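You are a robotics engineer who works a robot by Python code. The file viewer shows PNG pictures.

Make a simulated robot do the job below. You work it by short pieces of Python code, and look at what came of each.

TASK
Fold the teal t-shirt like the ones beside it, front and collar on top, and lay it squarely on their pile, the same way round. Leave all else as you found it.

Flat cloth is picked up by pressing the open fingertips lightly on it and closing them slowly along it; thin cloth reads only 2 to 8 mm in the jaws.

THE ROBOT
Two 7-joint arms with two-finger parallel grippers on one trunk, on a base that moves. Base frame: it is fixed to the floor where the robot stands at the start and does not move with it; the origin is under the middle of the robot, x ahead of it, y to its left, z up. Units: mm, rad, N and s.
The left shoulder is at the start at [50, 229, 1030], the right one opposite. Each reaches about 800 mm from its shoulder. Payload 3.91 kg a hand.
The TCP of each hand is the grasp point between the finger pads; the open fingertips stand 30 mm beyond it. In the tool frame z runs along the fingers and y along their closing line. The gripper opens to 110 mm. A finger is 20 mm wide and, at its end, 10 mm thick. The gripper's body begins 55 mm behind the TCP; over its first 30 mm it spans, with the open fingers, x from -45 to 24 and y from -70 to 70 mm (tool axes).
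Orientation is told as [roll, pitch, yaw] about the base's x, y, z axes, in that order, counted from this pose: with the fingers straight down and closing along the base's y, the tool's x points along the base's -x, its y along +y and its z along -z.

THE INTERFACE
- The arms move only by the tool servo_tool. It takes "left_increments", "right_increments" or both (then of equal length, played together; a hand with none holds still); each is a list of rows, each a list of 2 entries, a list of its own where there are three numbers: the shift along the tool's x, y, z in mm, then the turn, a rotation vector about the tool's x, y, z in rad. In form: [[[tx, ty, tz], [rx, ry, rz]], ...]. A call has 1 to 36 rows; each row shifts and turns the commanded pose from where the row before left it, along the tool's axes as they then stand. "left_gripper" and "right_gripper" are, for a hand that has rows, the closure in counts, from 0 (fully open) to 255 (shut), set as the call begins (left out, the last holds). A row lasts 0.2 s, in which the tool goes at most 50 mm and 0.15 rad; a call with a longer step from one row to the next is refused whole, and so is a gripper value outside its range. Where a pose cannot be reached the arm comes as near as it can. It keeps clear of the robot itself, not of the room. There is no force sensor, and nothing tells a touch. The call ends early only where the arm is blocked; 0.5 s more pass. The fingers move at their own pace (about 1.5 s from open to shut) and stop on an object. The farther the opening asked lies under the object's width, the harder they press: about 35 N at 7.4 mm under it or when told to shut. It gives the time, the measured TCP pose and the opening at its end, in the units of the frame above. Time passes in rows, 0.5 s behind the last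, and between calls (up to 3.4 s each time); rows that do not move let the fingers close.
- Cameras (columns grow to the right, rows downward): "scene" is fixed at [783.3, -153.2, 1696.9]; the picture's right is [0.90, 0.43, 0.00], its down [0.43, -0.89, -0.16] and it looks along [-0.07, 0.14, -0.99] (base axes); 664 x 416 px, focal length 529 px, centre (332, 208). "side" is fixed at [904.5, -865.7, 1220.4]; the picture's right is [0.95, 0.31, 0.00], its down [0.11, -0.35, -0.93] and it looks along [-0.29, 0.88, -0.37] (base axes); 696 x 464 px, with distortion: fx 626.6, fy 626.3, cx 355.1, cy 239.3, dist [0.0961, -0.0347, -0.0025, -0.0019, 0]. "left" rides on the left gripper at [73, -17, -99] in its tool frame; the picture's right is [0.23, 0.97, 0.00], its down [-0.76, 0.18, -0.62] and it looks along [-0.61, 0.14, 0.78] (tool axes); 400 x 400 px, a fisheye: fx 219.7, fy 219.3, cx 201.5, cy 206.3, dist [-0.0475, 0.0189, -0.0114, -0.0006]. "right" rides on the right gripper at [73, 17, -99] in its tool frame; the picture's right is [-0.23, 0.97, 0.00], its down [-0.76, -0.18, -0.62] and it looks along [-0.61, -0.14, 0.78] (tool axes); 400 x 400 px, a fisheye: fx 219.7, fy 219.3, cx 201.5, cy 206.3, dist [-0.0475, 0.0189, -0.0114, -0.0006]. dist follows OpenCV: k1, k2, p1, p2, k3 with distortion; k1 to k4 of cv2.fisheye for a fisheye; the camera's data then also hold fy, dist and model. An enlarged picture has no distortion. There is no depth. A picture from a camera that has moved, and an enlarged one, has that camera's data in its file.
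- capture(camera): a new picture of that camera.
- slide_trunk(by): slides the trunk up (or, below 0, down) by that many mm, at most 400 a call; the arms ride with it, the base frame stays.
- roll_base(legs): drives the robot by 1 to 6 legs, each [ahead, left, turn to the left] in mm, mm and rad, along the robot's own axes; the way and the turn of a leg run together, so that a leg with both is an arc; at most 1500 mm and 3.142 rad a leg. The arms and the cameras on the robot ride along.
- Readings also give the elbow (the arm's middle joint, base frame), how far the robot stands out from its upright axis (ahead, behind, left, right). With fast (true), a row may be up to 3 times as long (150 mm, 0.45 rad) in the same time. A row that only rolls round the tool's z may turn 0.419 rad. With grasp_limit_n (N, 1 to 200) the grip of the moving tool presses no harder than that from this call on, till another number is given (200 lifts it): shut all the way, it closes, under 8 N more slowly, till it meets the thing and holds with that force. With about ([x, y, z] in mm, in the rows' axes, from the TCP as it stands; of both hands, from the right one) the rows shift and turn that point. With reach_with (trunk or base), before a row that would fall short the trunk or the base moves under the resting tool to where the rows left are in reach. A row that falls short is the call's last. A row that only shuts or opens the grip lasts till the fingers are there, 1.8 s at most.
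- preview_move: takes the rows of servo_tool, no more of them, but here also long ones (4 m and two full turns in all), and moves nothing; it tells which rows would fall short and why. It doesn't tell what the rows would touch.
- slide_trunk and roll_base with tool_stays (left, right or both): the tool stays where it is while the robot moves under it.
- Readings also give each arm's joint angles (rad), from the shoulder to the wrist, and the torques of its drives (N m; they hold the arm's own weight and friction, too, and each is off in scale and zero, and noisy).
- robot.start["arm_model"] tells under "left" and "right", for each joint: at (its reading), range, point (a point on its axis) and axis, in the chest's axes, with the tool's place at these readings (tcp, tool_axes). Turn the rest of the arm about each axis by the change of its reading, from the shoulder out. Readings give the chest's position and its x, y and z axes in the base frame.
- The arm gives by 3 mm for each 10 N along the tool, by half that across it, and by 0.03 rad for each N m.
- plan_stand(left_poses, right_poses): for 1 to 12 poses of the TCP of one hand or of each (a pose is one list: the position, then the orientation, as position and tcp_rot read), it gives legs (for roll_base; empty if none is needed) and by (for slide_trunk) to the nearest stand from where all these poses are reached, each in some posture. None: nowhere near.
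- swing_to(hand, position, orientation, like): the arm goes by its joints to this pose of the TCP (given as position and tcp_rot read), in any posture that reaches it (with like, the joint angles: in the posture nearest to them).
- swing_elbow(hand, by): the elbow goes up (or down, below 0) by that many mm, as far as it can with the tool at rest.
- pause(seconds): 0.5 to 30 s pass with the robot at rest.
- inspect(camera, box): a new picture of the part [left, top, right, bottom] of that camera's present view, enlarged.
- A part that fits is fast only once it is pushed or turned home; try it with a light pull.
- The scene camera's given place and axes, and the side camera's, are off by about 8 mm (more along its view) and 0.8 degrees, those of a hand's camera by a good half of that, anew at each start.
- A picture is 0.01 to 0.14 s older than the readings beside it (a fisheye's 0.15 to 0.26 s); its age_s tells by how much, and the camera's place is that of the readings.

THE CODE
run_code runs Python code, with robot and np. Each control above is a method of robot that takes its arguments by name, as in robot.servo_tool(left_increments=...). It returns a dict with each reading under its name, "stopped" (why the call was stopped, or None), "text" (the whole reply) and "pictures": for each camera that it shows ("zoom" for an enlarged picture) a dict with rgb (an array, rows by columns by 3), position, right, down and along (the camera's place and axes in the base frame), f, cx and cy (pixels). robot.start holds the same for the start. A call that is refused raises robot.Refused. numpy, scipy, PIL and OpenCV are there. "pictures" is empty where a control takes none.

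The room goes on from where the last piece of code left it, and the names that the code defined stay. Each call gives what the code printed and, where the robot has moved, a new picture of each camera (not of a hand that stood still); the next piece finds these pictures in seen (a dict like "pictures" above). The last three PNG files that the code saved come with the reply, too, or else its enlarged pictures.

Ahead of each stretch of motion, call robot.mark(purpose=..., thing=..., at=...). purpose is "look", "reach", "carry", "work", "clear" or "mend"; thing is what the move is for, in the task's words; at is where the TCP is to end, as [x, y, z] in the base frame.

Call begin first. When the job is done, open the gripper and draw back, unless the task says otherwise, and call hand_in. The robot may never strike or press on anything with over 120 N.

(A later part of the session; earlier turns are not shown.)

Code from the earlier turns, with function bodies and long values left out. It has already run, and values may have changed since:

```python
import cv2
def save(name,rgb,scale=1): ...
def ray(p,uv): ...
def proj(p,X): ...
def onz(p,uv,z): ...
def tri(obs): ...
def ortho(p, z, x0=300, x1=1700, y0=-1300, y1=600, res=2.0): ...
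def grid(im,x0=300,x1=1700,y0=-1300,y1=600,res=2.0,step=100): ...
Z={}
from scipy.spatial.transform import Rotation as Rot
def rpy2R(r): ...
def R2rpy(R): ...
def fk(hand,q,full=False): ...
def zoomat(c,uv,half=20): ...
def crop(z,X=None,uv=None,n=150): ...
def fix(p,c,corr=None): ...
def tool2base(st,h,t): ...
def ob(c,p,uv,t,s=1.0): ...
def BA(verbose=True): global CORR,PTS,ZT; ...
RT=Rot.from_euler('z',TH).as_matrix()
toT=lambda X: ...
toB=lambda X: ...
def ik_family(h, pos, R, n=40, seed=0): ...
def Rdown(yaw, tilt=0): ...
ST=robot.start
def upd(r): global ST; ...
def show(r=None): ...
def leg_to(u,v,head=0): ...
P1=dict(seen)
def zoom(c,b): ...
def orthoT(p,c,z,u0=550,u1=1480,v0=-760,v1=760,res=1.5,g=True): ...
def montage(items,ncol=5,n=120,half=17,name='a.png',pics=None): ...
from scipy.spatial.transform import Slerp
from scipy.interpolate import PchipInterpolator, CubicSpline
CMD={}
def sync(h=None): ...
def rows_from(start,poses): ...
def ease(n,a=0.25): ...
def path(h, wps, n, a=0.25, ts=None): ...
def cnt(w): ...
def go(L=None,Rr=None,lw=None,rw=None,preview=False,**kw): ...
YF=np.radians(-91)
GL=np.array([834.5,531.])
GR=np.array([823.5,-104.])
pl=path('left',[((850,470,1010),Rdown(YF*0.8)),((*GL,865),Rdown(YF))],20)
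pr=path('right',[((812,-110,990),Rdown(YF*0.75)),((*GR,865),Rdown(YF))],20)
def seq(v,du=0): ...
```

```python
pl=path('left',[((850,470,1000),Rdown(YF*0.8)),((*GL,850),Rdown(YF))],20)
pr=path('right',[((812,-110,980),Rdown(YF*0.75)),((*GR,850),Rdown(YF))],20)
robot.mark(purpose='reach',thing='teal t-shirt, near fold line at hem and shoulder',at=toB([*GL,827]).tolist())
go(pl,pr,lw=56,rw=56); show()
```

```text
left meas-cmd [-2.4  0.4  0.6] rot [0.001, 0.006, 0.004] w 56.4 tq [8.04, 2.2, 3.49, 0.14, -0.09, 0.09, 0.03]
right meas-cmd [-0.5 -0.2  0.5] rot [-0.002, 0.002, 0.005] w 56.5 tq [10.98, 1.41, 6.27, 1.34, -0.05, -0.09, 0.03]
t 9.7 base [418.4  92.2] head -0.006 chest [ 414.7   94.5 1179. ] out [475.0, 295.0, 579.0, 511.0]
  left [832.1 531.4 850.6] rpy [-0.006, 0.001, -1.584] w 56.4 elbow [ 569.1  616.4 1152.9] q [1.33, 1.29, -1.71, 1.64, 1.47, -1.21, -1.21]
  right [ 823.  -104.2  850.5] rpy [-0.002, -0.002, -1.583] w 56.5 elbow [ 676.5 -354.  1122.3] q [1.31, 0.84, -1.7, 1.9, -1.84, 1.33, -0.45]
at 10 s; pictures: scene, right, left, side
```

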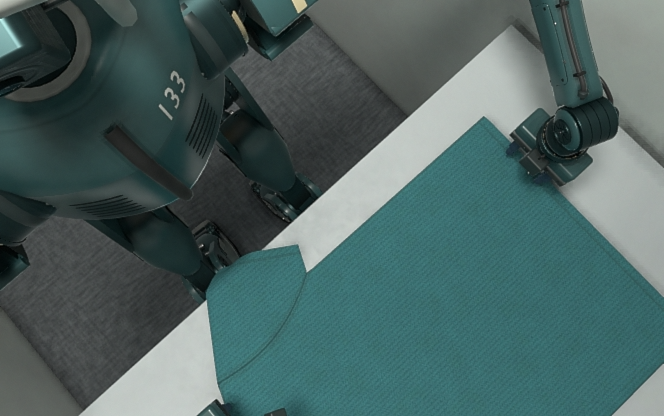

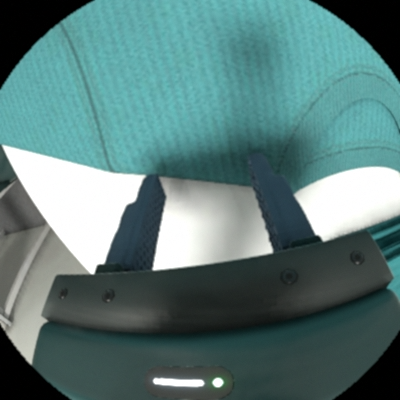

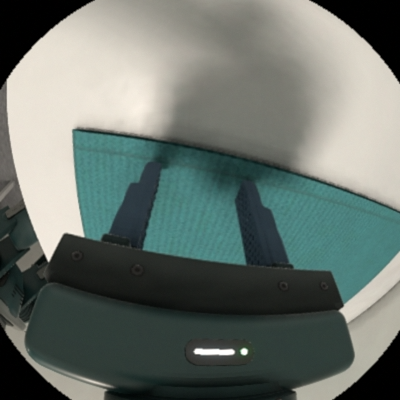

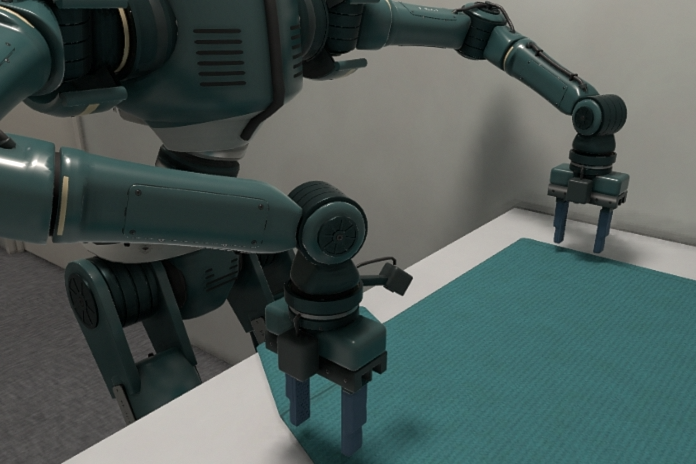

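```python
P2=dict(seen); S2=ST
items=[('left','hem',PTS['hem']),('right','shoulder',PTS['shoulder'])]
for c,h in (('side','left'),('side','right'),('left','left'),('right','right')):
    for sy in(-1,1):
        items.append((c,h+str(sy),tool2base(ST,h,(10 if c!='side' else -10,sy*28.2,30))))
get=montage(items,ncol=5,n=150)
def dots(im,pts,u1,v1,res,col=(255,0,255)):
    im=im.copy()
    for u,v in pts: cv2.circle(im,(int((v1-v)/res),int((u1-u)/res)),2,col,-1)
    return im
def foot(h):
    return [toT(tool2base(ST,h,(x,y,30)))[:2] for x in(-10,10) for y in(-38,-28,28,38)]
save('b.png',np.hstack([dots(orthoT(P2['left'],'left',801,700,950,440,620,0.4),foot('left'),950,620,0.4),dots(orthoT(P2['right'],'right',801,700,950,-200,-20,0.4),foot('right'),950,-20,0.4)]))
```

```text
at 10 s; pictures: a.png, b.png
```

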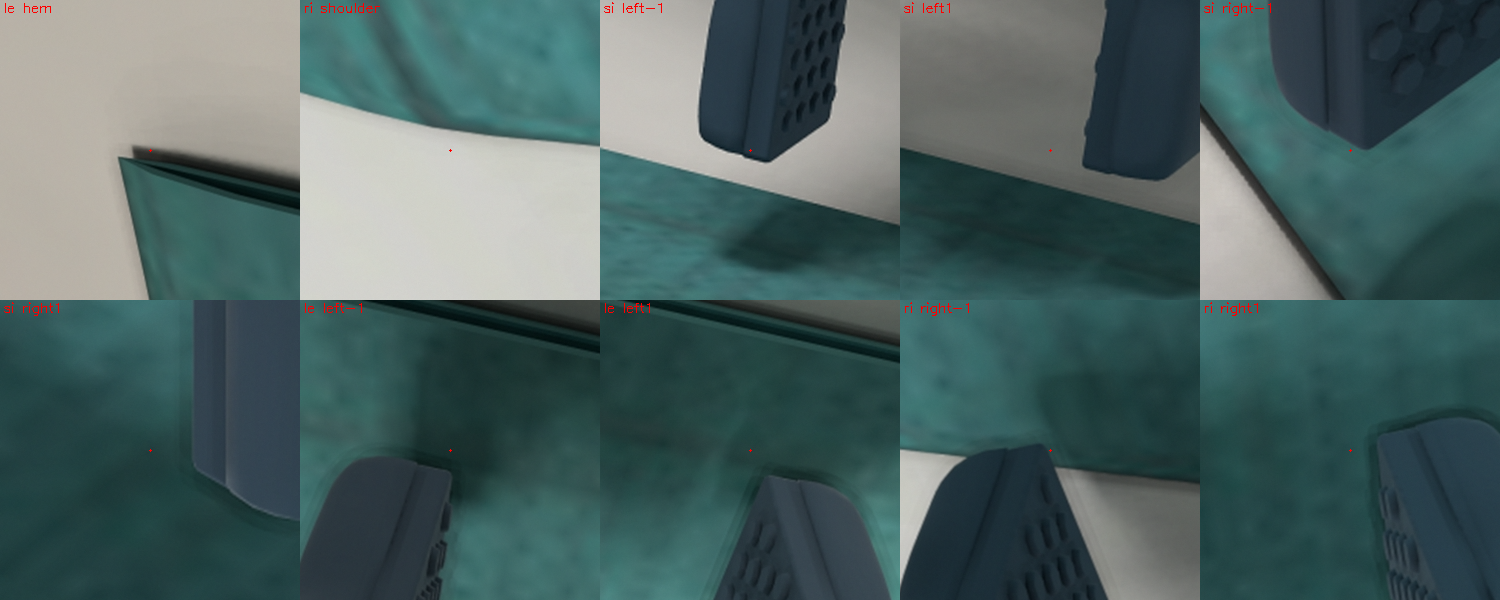

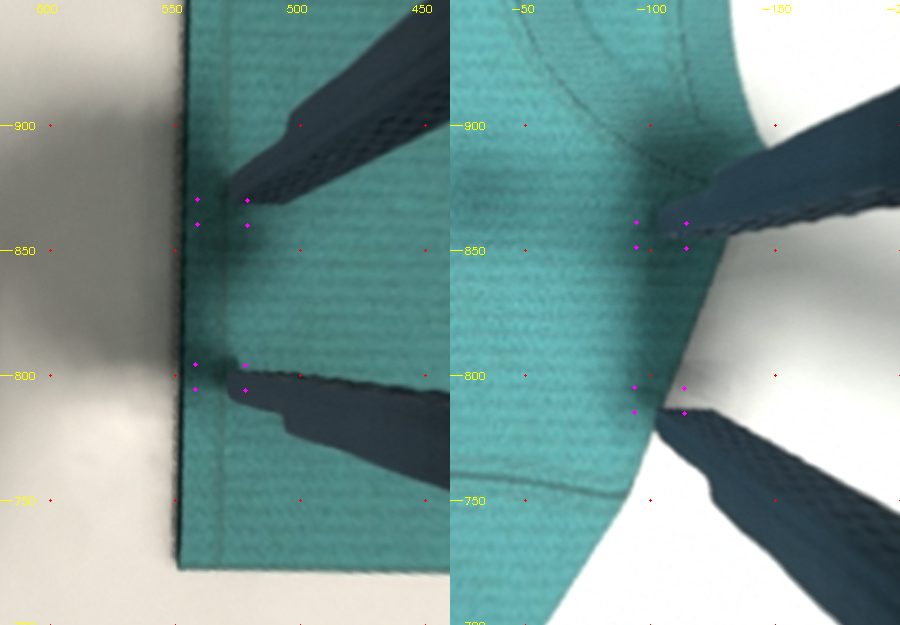

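```python
c,nm,z,uv=get(0,(119,157)); ob(c,z,uv,'hem',0.7)
c,nm,z,uv=get(1,(449,128)); ob(c,z,uv,'shoulder',1.5)
k=2
for (c_,h),xys in zip((('side','left'),('side','right'),('left','left'),('right','right')),[((768,162),(1083,167)),((1368,150),(194,468)),((451,471),(768,476)),((1044,443),(1377,434))]):
    for sy,xy in zip((-1,1),xys):
        c,nm,z,uv=get(k,xy); k+=1
        ob(c,z,uv,tool2base(S2,h,(10 if c_!='side' else -10,sy*28.7,30)),1.5 if c_=='side' else 0.7)
BA()
for n in PTS: print(n,toT(PTS[n]))
```

```text
ZT 797.5 +- 1.1
scene [-1.7 -2.  -2.4] [0.58, -0.68, -0.28]
side [ 0.9 -3.  -4.5] [-0.11, 0.71, 0.11]
left [-0.9 -3.8 -6.2] [0.28, 0.26, 0.0]
right [-4.2 -0.7  8.2] [0.45, 0.26, -0.16]
[('side', 'tip', 1.7), ('side', 'tip', 0.8), ('side', 'tip', 0.8), ('side', 'tip', 1.6), ('scene', 'tip', 1.6), ('scene', 'tip', 0.2), ('scene', 'tabcorner', 0.7), ('side', 'tabcorner', 0.8), ('scene', 'hem', 0.5), ('side', 'hem', 1.3), ('scene', 'sleeve', 0.8), ('side', 'sleeve', 1.4), ('scene', 'armpit', 0.5), ('side', 'armpit', 0.5), ('scene', 'shoulder', 0.3), ('side', 'shoulder', 0.2), ('left', 'shoulder', 0.7), ('left', 'hem', 0.9), ('left', 'armpit', 0.4), ('left', 'shoulder', 0.8), ('left', 'sleeve', 0.8), ('left', 'colN', 0.1), ('left', 'colF', 0.4), ('left', 'armF', 0.6), ('left', 'slvF', 0.4), ('right', 'armpit', 0.4), ('right', 'shoulder', 0.3), ('right', 'sleeve', 0.3), ('right', 'colN', 0.1), ('right', 'colF', 0.5), ('right', 'armF', 0.8), ('right', 'slvF', 0.5), ('right', 'shF', 0.0), ('left', 'tabcorner', 0.2), ('right', 'tabR', 0.0), ('left', 'pColL', 3.1), ('right', 'pColL', 3.1), ('left', 'pShL', 0.5), ('right', 'pShL', 0.5), ('left', 'pShR', 1.2), ('right', 'pShR', 1.2), ('left', 'pColR', 0.5), ('right', 'pColR', 0.5), ('left', 'pFarL', 0.5), ('left', 'pFarL',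 0.5), ('left', 'hem', 0.5), ('right', 'shoulder', 1.4), ('side', 'tip', 1.0), ('side', 'tip', 1.6), ('side', 'tip', 1.0), ('side', 'tip', 1.3), ('left', 'tip', 0.1), ('left', 'tip', 0.8), ('right', 'tip', 0.5), ('right', 'tip', 0.6)]
{'armF': array([1175.6, -325.9,  800.3]), 'armpit': array([ 714.7, -136.2,  801. ]), 'colF': array([ 907.7, -525.9,  801.4]), 'colN': array([ 764.8, -468.5,  801.3]), 'hem': array([874.7, 247.9, 801.3]), 'pColL': array([ 720.9, -599.5,  836.8]), 'pColR': array([ 680.2, -737.1,  843.9]), 'pFarL': array([1080.5, -655.1,  841. ]), 'pShL': array([ 778.3, -550.7,  850. ]), 'pShR': array([ 695.3, -805.4,  856. ]), 'shF': array([1053.7, -520.3,  801.5]), 'shoulder': array([ 664.6, -362.8,  800.2]), 'sleeve': array([ 679.8, -100. ,  802.7]), 'slvF': array([1222.9, -323.7,  801.8]), 'tabR': array([ 357. , -836.7,  797.5]), 'tabcorner': array([850.3, 432.6, 797.5])}
armF [1213.3  126.8  800.3]
armpit [714.9 134.7 801. ]
colF [1037.1 -157.3  801.4]
colN [ 883.1 -156.2  801.3]
hem [723.4 550.7 801.3]
pColL [ 890.3 -294.2  836.8]
pColR [ 902.7 -437.2  843.9]
pFarL [1245.3 -214.4  841. ]
pShL [ 925.8 -227.8  850. ]
pShR [ 941.7 -495.2  856. ]
shF [1171.   -98.7  801.5]
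shoulder [751.2 -94.5 800.2]
sleeve [669.3 155.6 802.7]
slvF [1256.5  146.1  801.8]
tabR [ 638.4 -648.1  797.5]
tabcorner [633.1 713.6 797.5]
at 10 s; pictures: none, as the robot has not moved
```

```python
GL=np.array([833.,531.]); GR=np.array([820.5,-97.])
pl=path('left',[((*GL,835),Rdown(YF)),((*GL,827),Rdown(YF))],5,a=0.4)
pr=path('right',[((*GR,835),Rdown(YF)),((*GR,827),Rdown(YF))],5,a=0.4)
go(pl,pr); show()
```

```text
left meas-cmd [-1.6 -0.3  4.3] rot [0.006, -0.002, 0.003] w 56.2 tq [5.13, 1.62, 1.11, 0.04, -0.16, 0.55, -0.02]
right meas-cmd [ 0.9 -0.4  5.4] rot [0.003, -0.004, 0.001] w 56.3 tq [8.61, 2.05, 3.06, 1.09, 0.08, 0.02, -0.01]
t 11.6 base [418.4  92.2] head -0.006 chest [ 413.2   94.2 1178.4] out [474.0, 295.0, 577.0, 505.0]
  left [831.4 530.7 831.3] rpy [0.002, 0.006, -1.585] w 56.2 elbow [ 572.5  614.3 1144.5] q [1.29, 1.27, -1.72, 1.61, 1.46, -1.16, -1.21]
  right [821.4 -97.4 832.4] rpy [0.004, 0.003, -1.587] w 56.3 elbow [ 680.1 -346.5 1112.2] q [1.27, 0.81, -1.72, 1.88, -1.89, 1.29, -0.43]
at 12 s; pictures: scene, right, left, side
```

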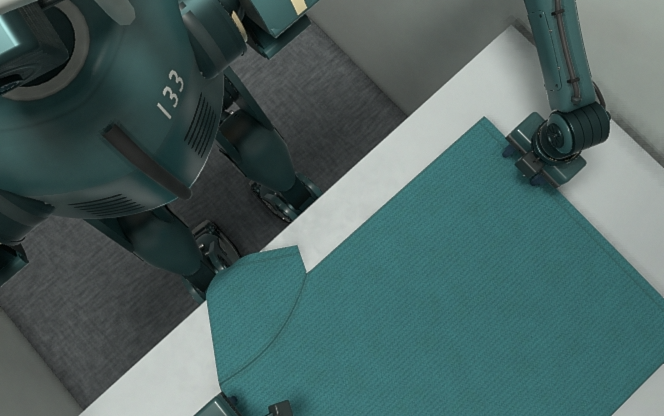

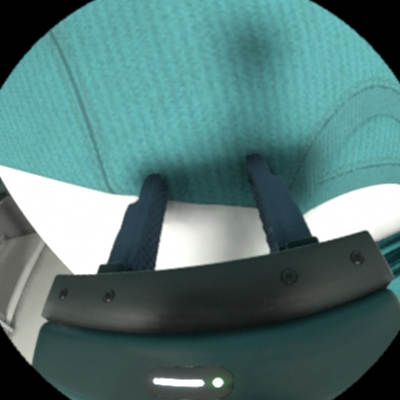

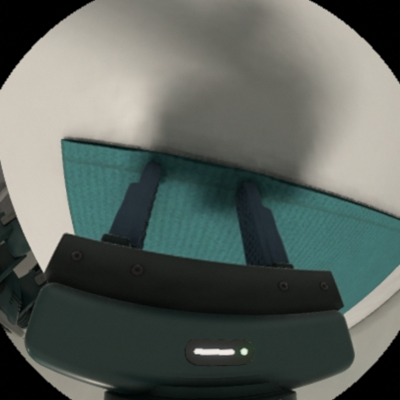

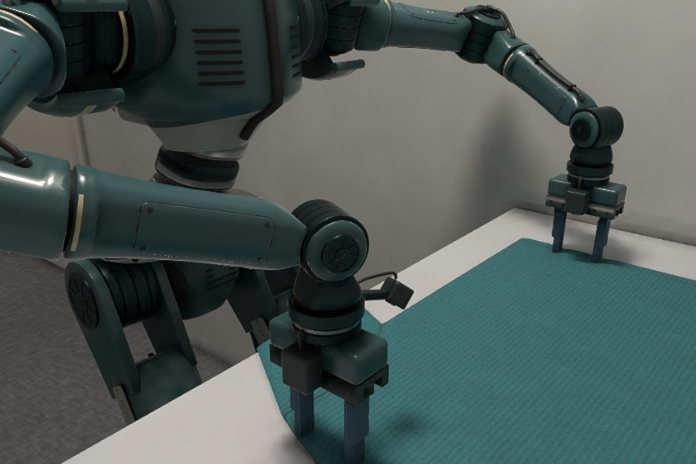

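```python
def hold(h,n): return [CMD[h]]*n
robot.mark(purpose='work',thing='teal t-shirt, pinch the near fold line',at=toB([*GL,829]).tolist())
go(hold('left',4),hold('right',4),lw=0,rw=0,grasp_limit_n=7); show()
def handzoom(name='a.png',boxes=None,sc=1.5):
    ims=[]
    for c,b in (boxes or [('left',[130,100,290,260]),('right',[130,100,290,260])]):
        ims.append(zoom(c,b)['rgb'])
    save(name,np.clip(255*(np.hstack(ims)/255.)**0.7,0,255),sc)
handzoom()
```

```text
left meas-cmd [ 0.3 -0.2  6. ] rot [0.003, -0.007, 0.006] w 6.1 tq [5.05, 1.89, 0.96, -0.38, -0.32, 0.03, -0.06]
right meas-cmd [ 1.4 -0.5  5.6] rot [-0.001, -0.006, 0.003] w 7.0 tq [7.87, 0.69, 3.25, 1.48, 0.3, 0.03, 0.04]
t 16.5 base [418.4  92.2] head -0.006 chest [ 414.    94.1 1179.8] out [474.0, 295.0, 577.0, 505.0]
  left [833.3 530.8 833. ] rpy [0.007, 0.003, -1.582] w 6.1 elbow [ 571.3  613.6 1145.8] q [1.31, 1.26, -1.75, 1.61, 1.46, -1.14, -1.2]
  right [821.9 -97.5 832.6] rpy [0.006, -0.001, -1.585] w 7.0 elbow [ 678.2 -344.2 1110.7] q [1.27, 0.81, -1.72, 1.88, -1.89, 1.29, -0.43]
at 17 s; pictures: scene, right, left, side, a.png
```

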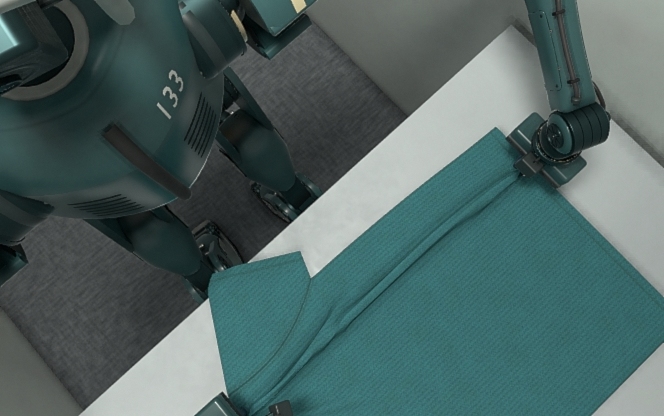

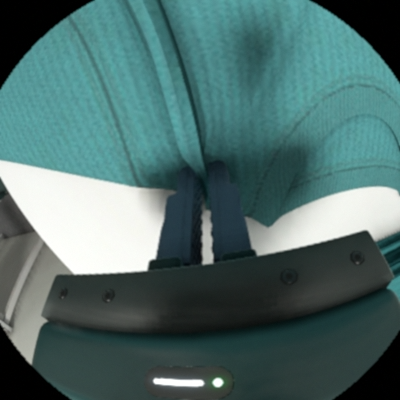

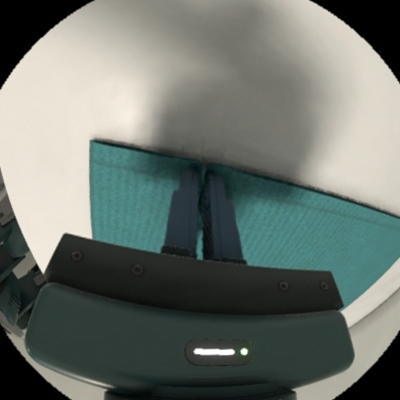

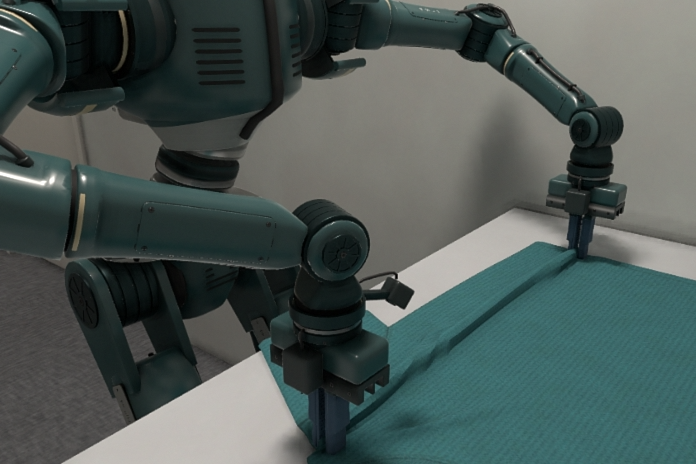

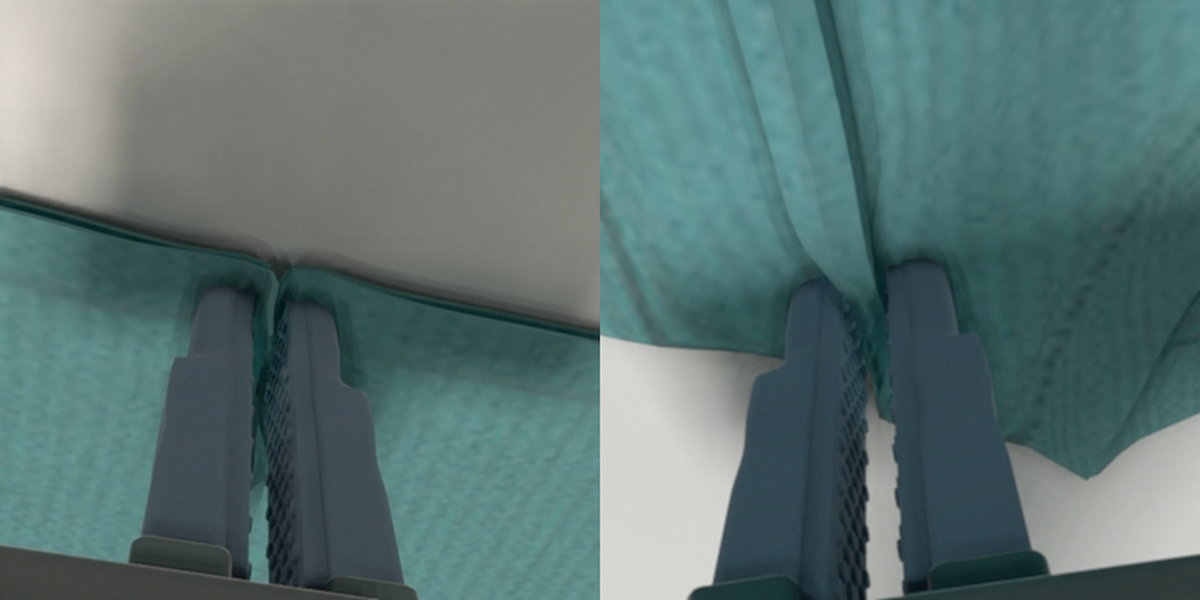

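```python
handzoom('a.png',[('left',[175,140,235,200]),('right',[170,145,240,215])],1.8)
save('b.png',zoom('side',[280,380,420,464])['rgb'],1.4)
```

```text
at 17 s; pictures: a.png, b.png
```

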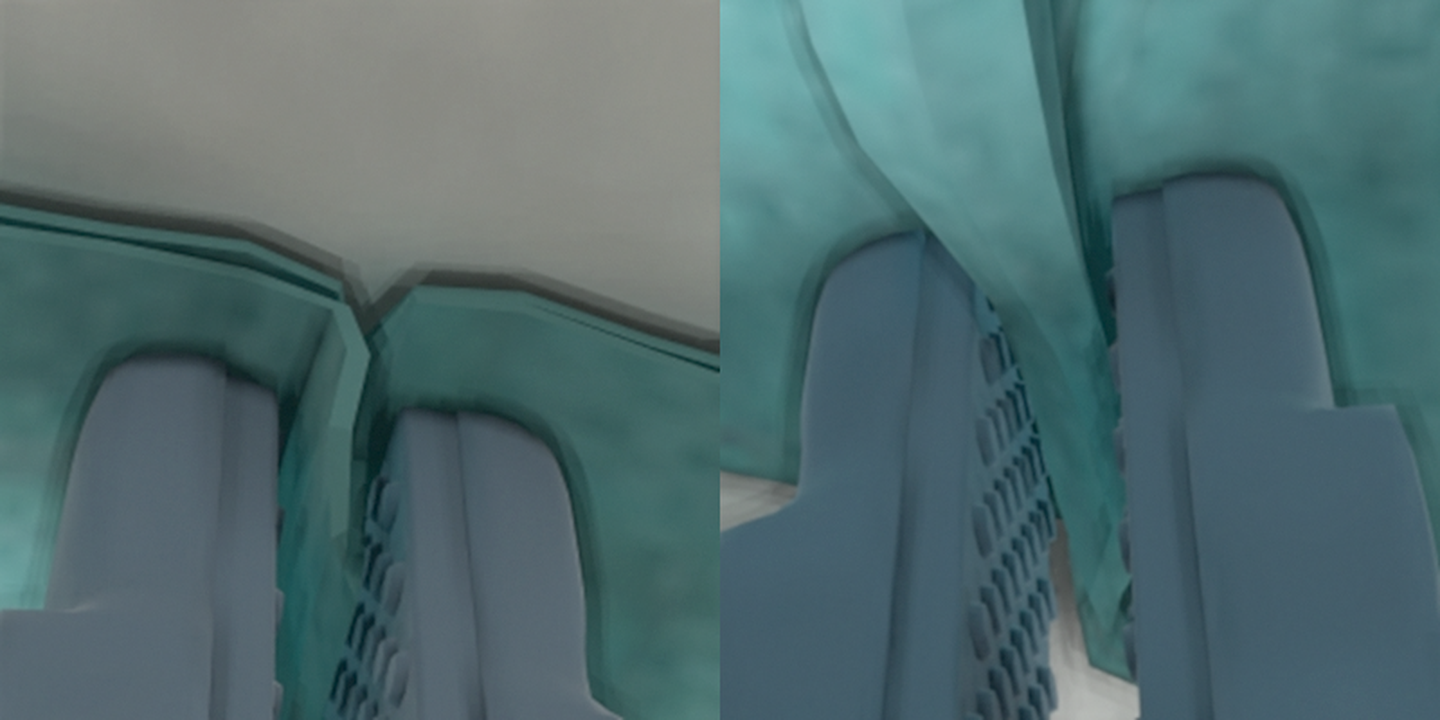

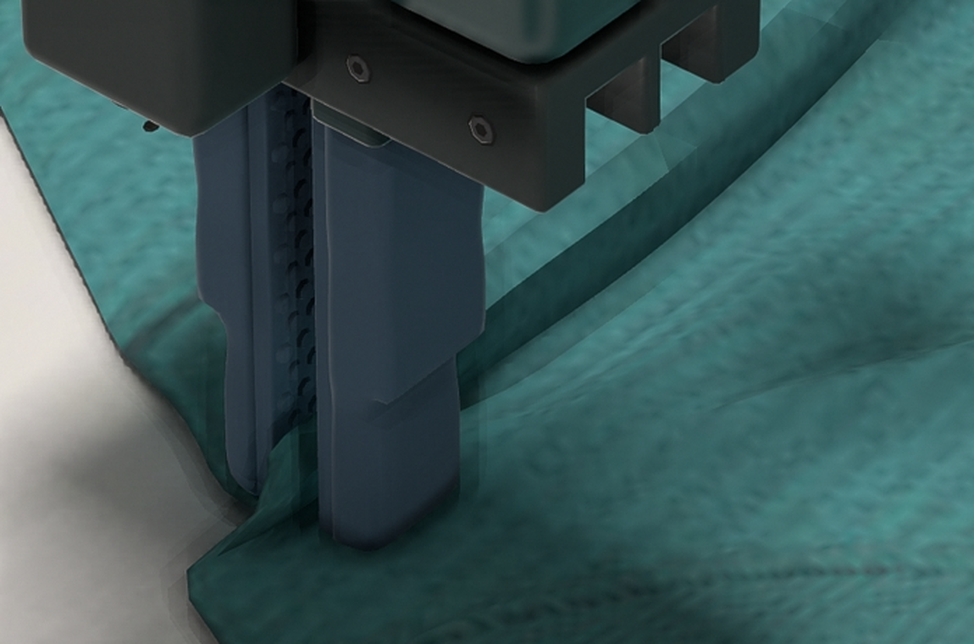

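```python
def pair(wps,n,a=0.25,ts=None,dv=3,du=6.2):
    # wps: (u,z,tilt) of the fold line's middle
    Ls=[((u+du,GL[1]+dv,z),Rdown(YF,t)) for u,z,t in wps]; Rs=[((u-du,GR[1]-dv,z),Rdown(YF,t)) for u,z,t in wps]
    return path('left',Ls,n,a,ts),path('right',Rs,n,a,ts)
pl,pr=pair([(832,860,0),(890,975,0),(945,1066,0)],18)
pl=hold('left',2)+pl; pr=hold('right',2)+pr
robot.mark(purpose='work',thing='teal t-shirt, fold the near side under',at=toB([951,534,1066]).tolist())
go(pl,pr,lw=0,rw=0,grasp_limit_n=25); show()
```

```text
left meas-cmd [-1.7 -0.4  0.9] rot [0.002, -0.0, -0.002] w 4.2 tq [12.03, -1.6, 3.15, -0.15, -0.26, 0.04, -0.01]
right meas-cmd [ 0.6  0.7 -0.6] rot [0.002, 0.004, 0.005] w 3.7 tq [14.71, -0.03, 6.12, 0.08, -0.16, 0.04, 0.08]
t 21.0 base [418.4  92.2] head -0.006 chest [ 415.2   94.4 1179.1] out [592.0, 295.0, 541.0, 462.0]
  left [ 949.5  533.6 1066.9] rpy [0.0, 0.002, -1.59] w 4.2 elbow [ 657.4  568.3 1207.3] q [1.71, 0.97, -1.54, 1.14, 1.58, -1.74, -1.41]
  right [ 939.4  -99.3 1065.4] rpy [-0.004, 0.002, -1.583] w 3.7 elbow [ 723.6 -301.3 1207.9] q [1.68, 0.63, -1.49, 1.45, -1.5, 1.73, -0.74]
at 21 s; pictures: scene, right, left, side
```

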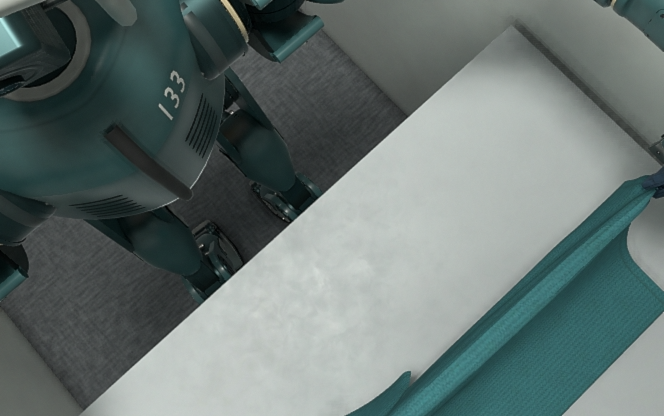

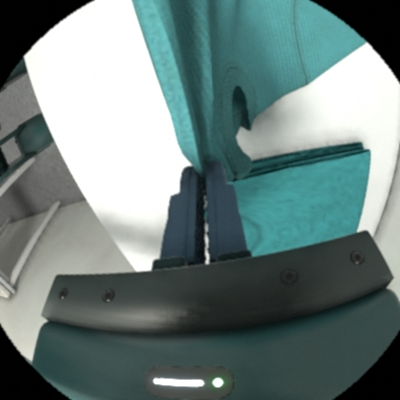

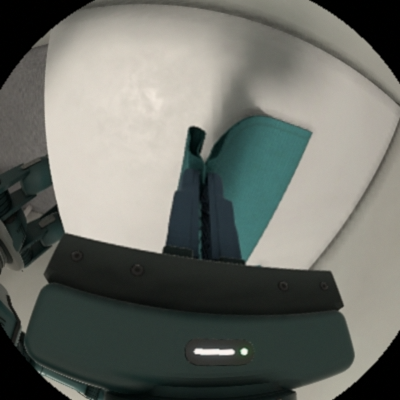

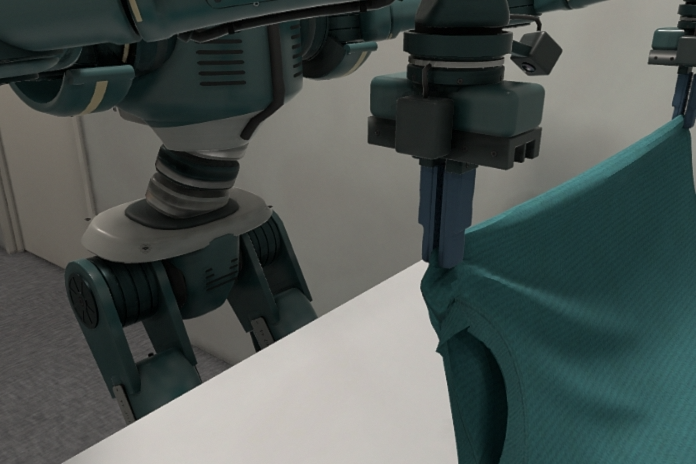

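```python
handzoom('a.png',[('left',[130,80,330,280]),('right',[90,0,290,200])],1.8)
save('b.png',zoom('scene',[300,300,520,416])['rgb'],1.6)
save('c.png',zoom('right',[60,0,260,30])['rgb'],2)
print(toT(onz(fix(seen['scene'],'scene'),[(410,371),(350,415),(400,400)],800)))
```

```text
[[948.1 151.8 800. ]
 [932.   32.7 800. ]
 [969.8 108.3 800. ]]
at 21 s; pictures: a.png, b.png, c.png
```

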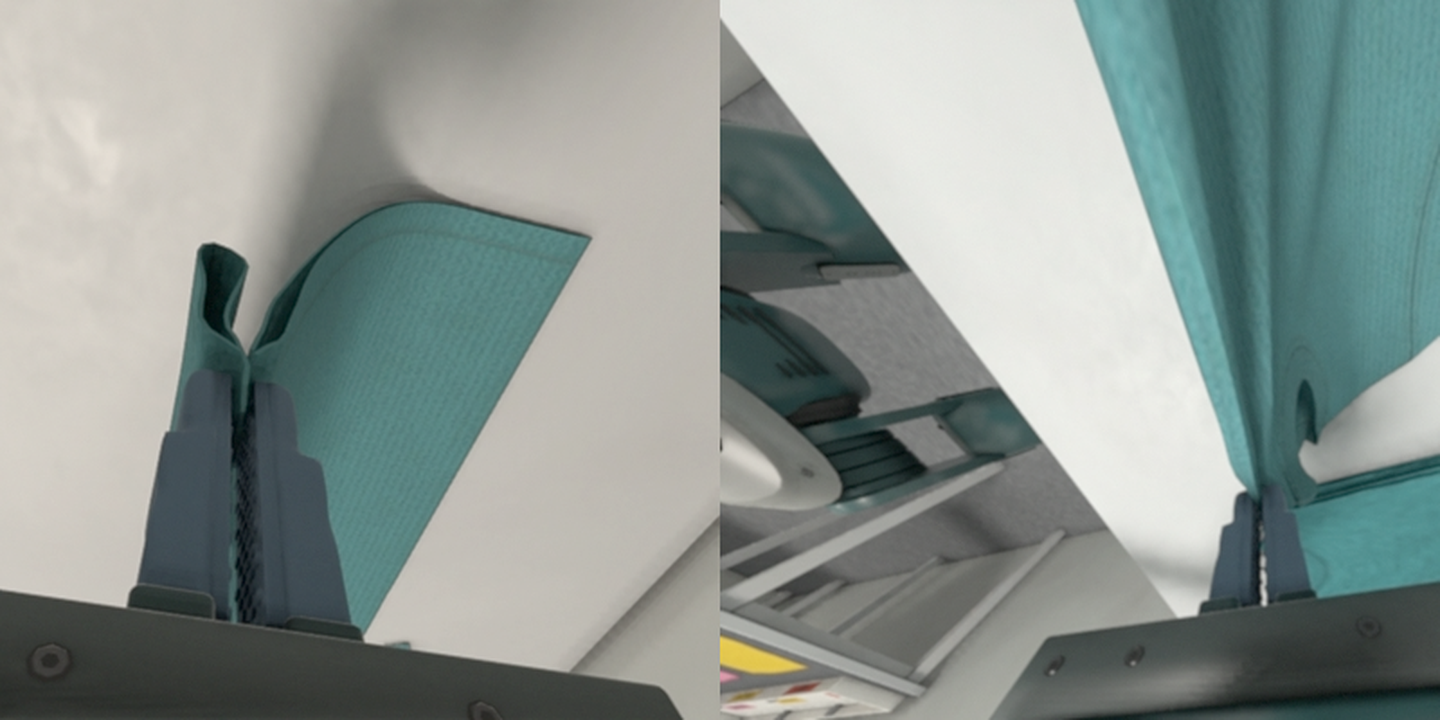

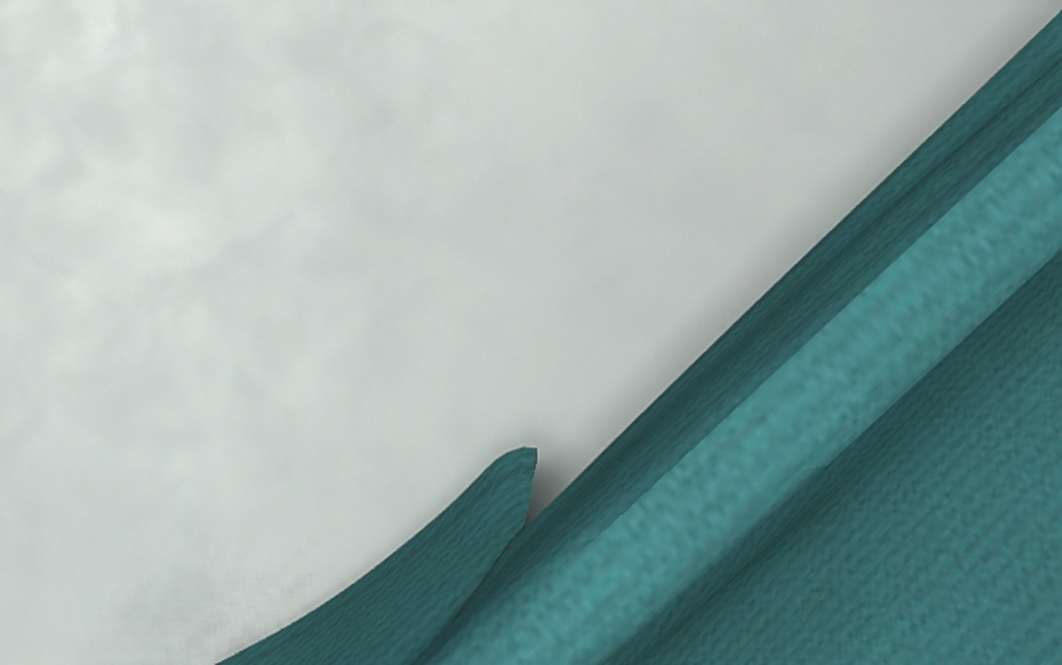

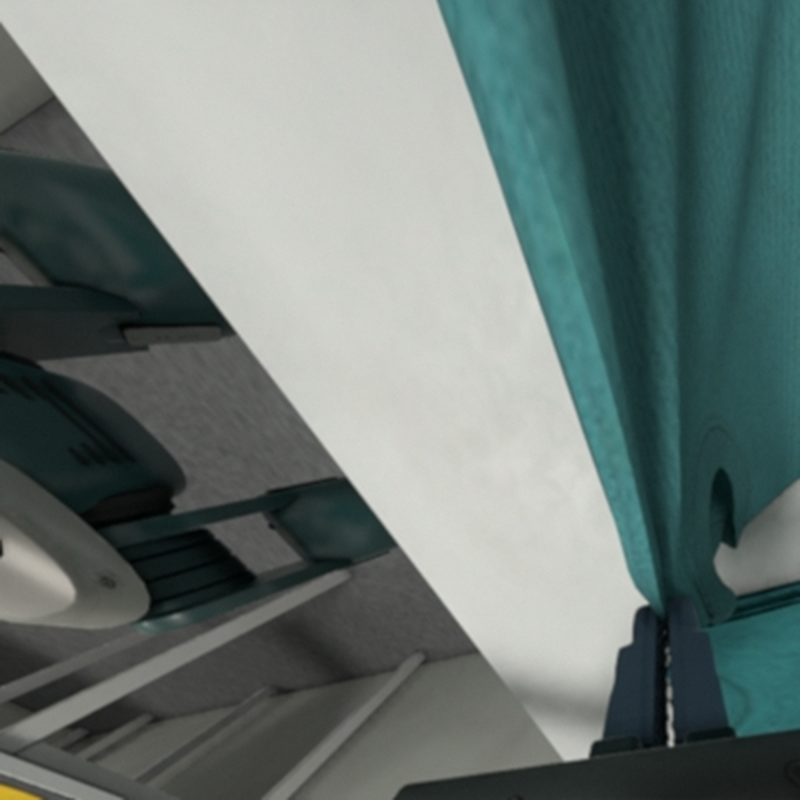

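```python
pl,pr=pair([(915,1052,0),(790,935,0)],12,dv=5.5)
robot.mark(purpose='work',thing='teal t-shirt, fold the near side under',at=toB([692,534,836]).tolist())
go(pl,pr); show()
handzoom('a.png',[('left',[130,80,330,280]),('right',[90,0,290,200])],1.8)
```

```text
left meas-cmd [-1.6  0.1  0.2] rot [0.0, 0.002, -0.002] w 4.2 tq [6.38, 0.21, 3.74, -0.2, -0.37, -0.14, -0.04]
right meas-cmd [-0.1  1.2 -1.4] rot [0.002, 0.002, 0.005] w 3.7 tq [9.86, 0.66, 5.99, 0.53, -0.04, 0.25, 0.03]
t 24.2 base [418.4  92.2] head -0.006 chest [ 415.1   94.4 1178.9] out [436.0, 295.0, 594.0, 528.0]
  left [794.6 536.6 935.2] rpy [-0.002, 0.0, -1.59] w 4.2 elbow [ 513.   628.6 1171.8] q [1.49, 1.48, -1.66, 1.86, 1.52, -1.42, -1.2]
  right [ 783.7 -101.3  933.6] rpy [-0.002, 0.002, -1.583] w 3.7 elbow [ 660.5 -371.6 1152.8] q [1.45, 0.94, -1.62, 2.15, -1.71, 1.49, -0.35]
at 25 s; pictures: scene, right, left, side, a.png
```

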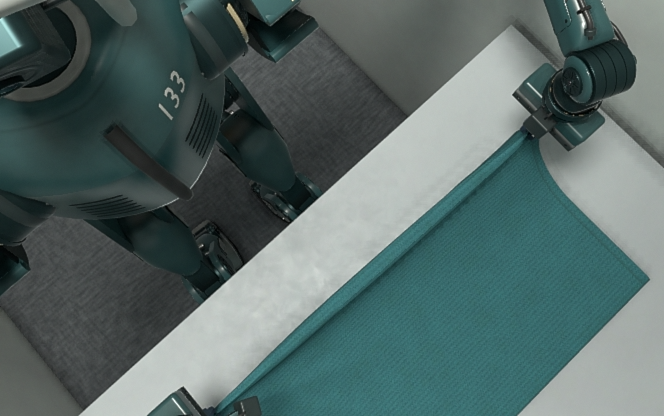

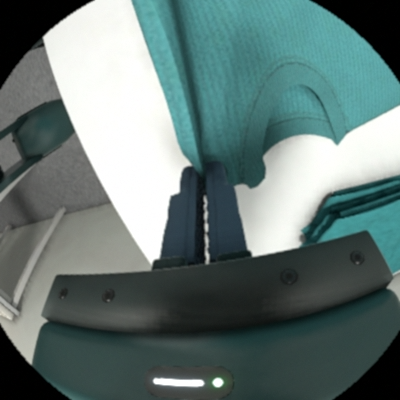

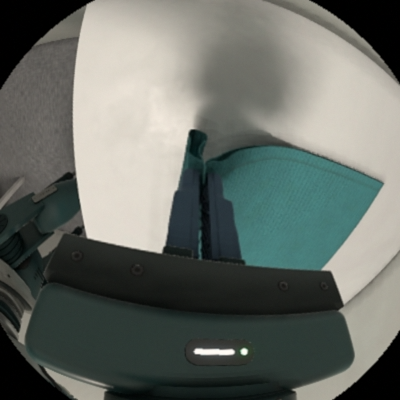

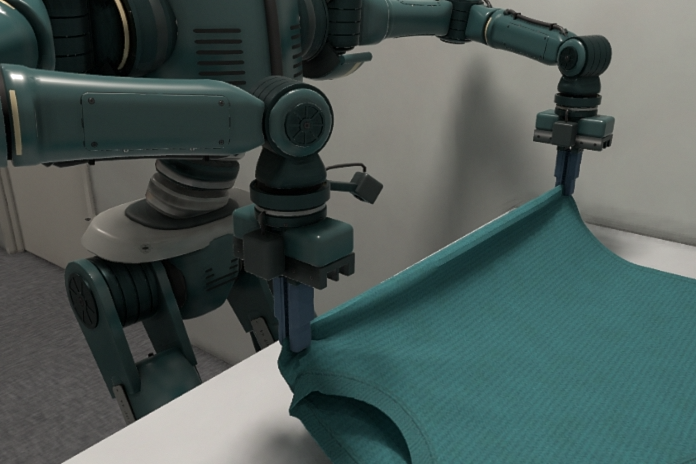

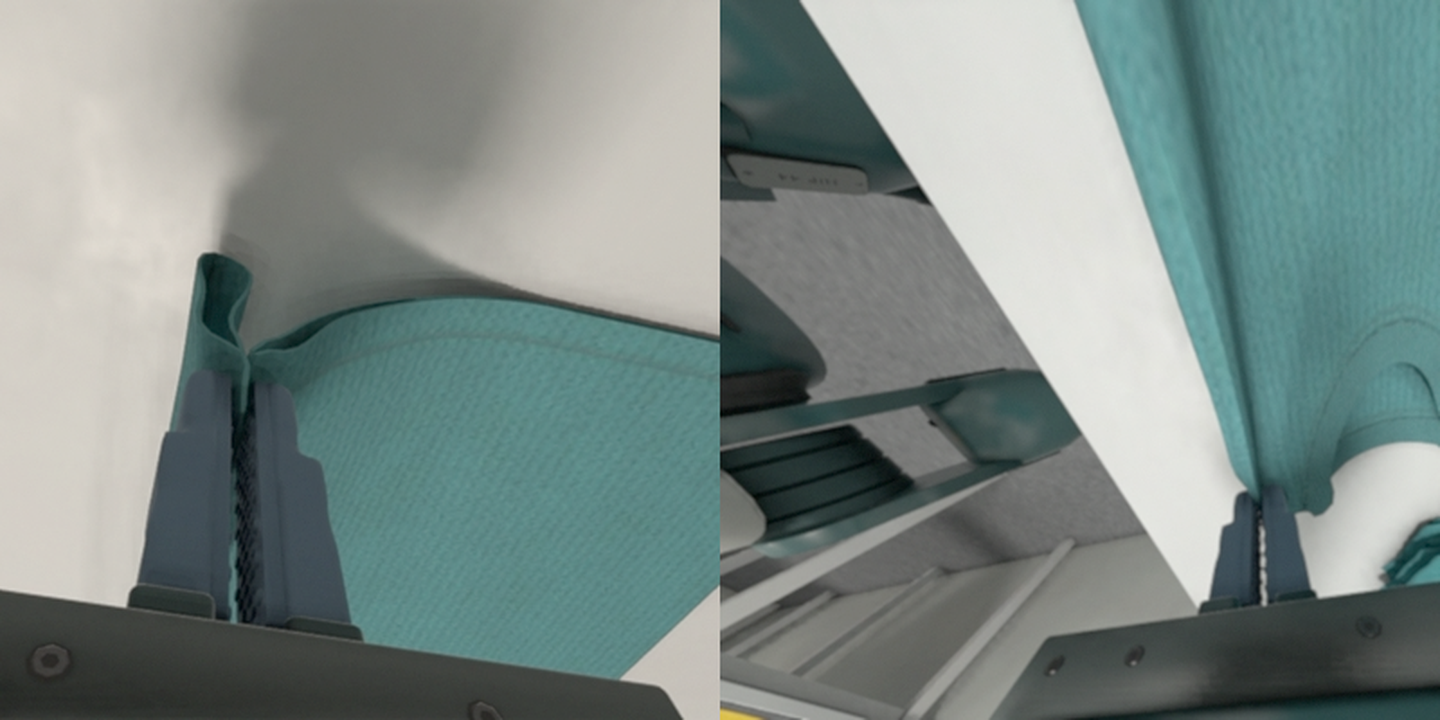

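```python
pl,pr=pair([(776,914,0.03),(712,860,0.18),(680,841,0.25)],12,dv=3)
go(pl,pr,preview=True)
go(pl,pr); show()
handzoom('a.png',[('left',[130,80,330,280]),('right',[90,60,290,260])],1.8)
```

```text
left_increments 12 max step 16.5 0.03
right_increments 12 max step 16.5 0.03
every row is in reach
left meas-cmd [-1.3  1.8  0.6] rot [-0.0, 0.004, -0.003] w 4.1 tq [1.68, 2.75, 2.65, 0.94, -0.25, 0.05, -0.02]
right meas-cmd [-0.   0.9  0.6] rot [0.005, 0.005, -0.001] w 3.6 tq [7.09, 1.65, 3.66, 3.39, -0.08, 0.05, -0.02]
t 27.7 base [418.4  92.2] head -0.006 chest [ 413.7   94.9 1177.9] out [311.0, 295.0, 594.0, 549.0]
  left [684.9 535.8 841.6] rpy [0.246, 0.004, -1.59] w 4.1 elbow [ 404.8  631.  1186.7] q [1.33, 1.84, -1.96, 2.2, 1.08, -0.82, -1.06]
  right [673.8 -99.1 841.6] rpy [0.245, 0.009, -1.588] w 3.6 elbow [ 617.4 -391.2 1095.4] q [1.12, 1.03, -1.89, 2.51, -2.54, 1.38, 0.08]
at 28 s; pictures: scene, right, left, side, a.png
```

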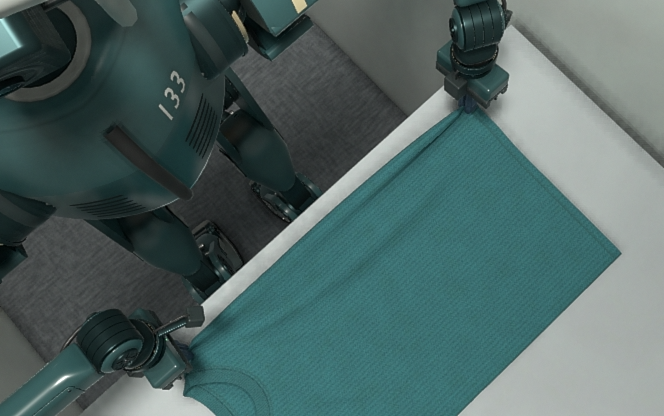

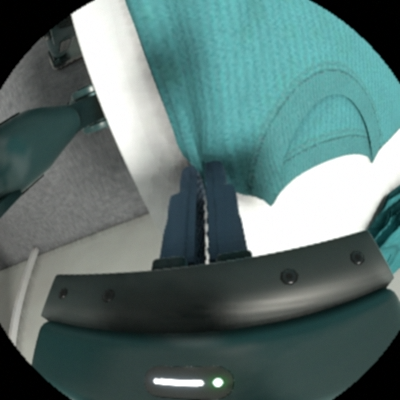

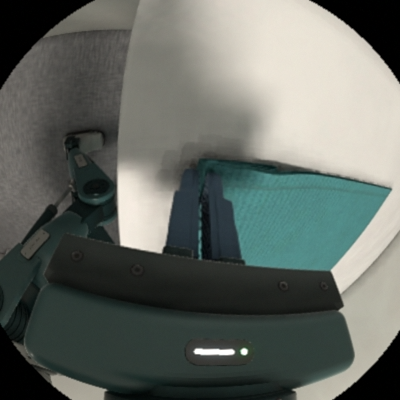

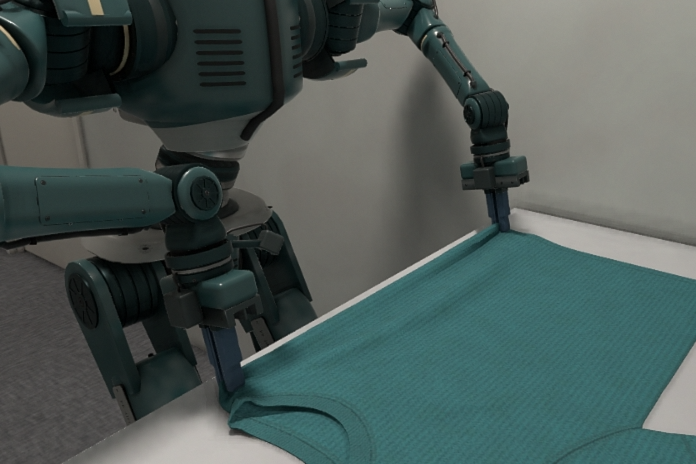

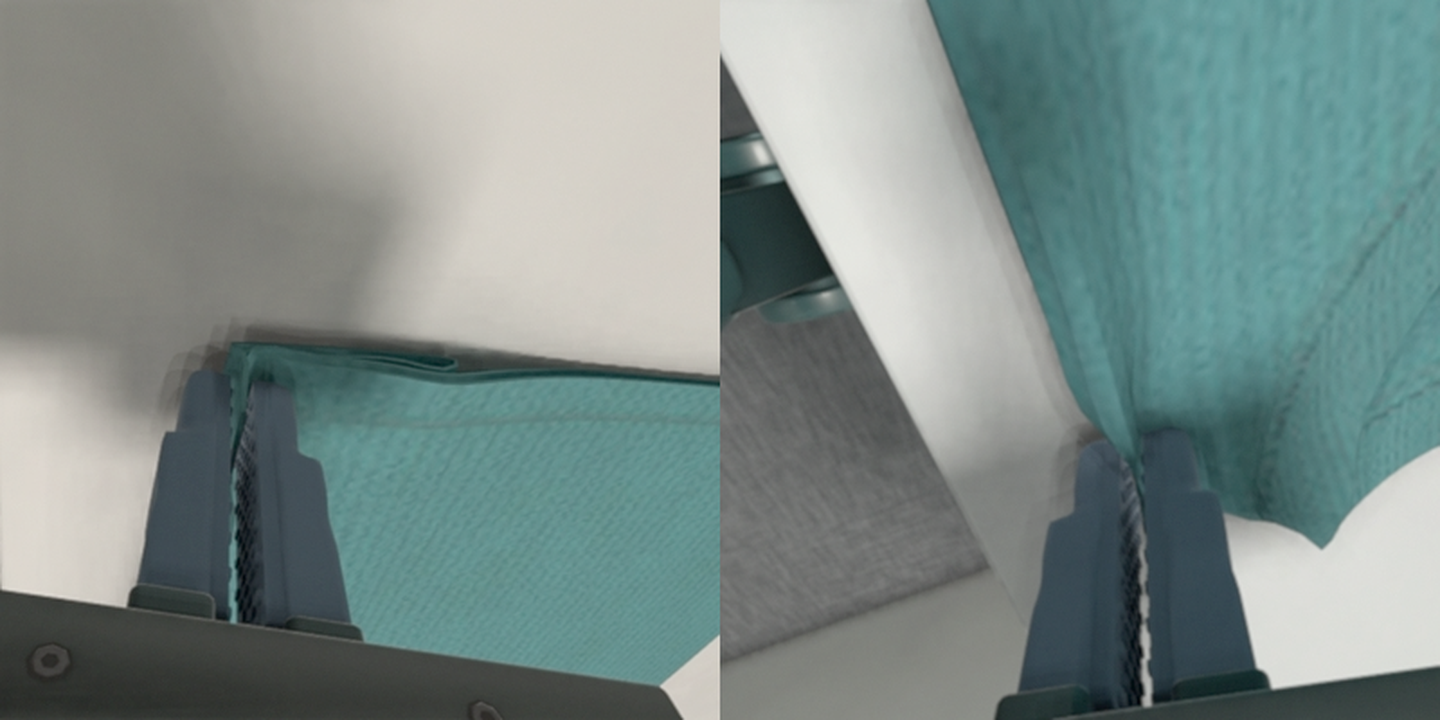

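```python
P3=dict(seen)
def maps(name='a.png',u0=600,u1=1260,v0=-240,v1=640,res=0.95,z=803,cams=('scene','side')):
    save(name,np.vstack([orthoT(seen[c],c,z,u0,u1,v0,v1,res) for c in cams]))
maps()
save('b.png',np.hstack([orthoT(seen['right'],'right',803,600,1150,-240,100,0.7),orthoT(seen['left'],'left',803,600,1150,300,640,0.7)]))
print(toT(onz(fix(seen['scene'],'scene'),[(621,254),(461,415),(185,394)],802)))
print(toT(onz(fix(seen['side'],'side'),[(643,429),(229,434)],802)))
```

```text
[[1051.2  545.8  802. ]
 [1052.2  164.7  802. ]
 [ 726.5 -143.   802. ]]
[[1053.4  128.6  802. ]
 [ 731.5 -147.3  802. ]]
at 28 s; pictures: a.png, b.png
```

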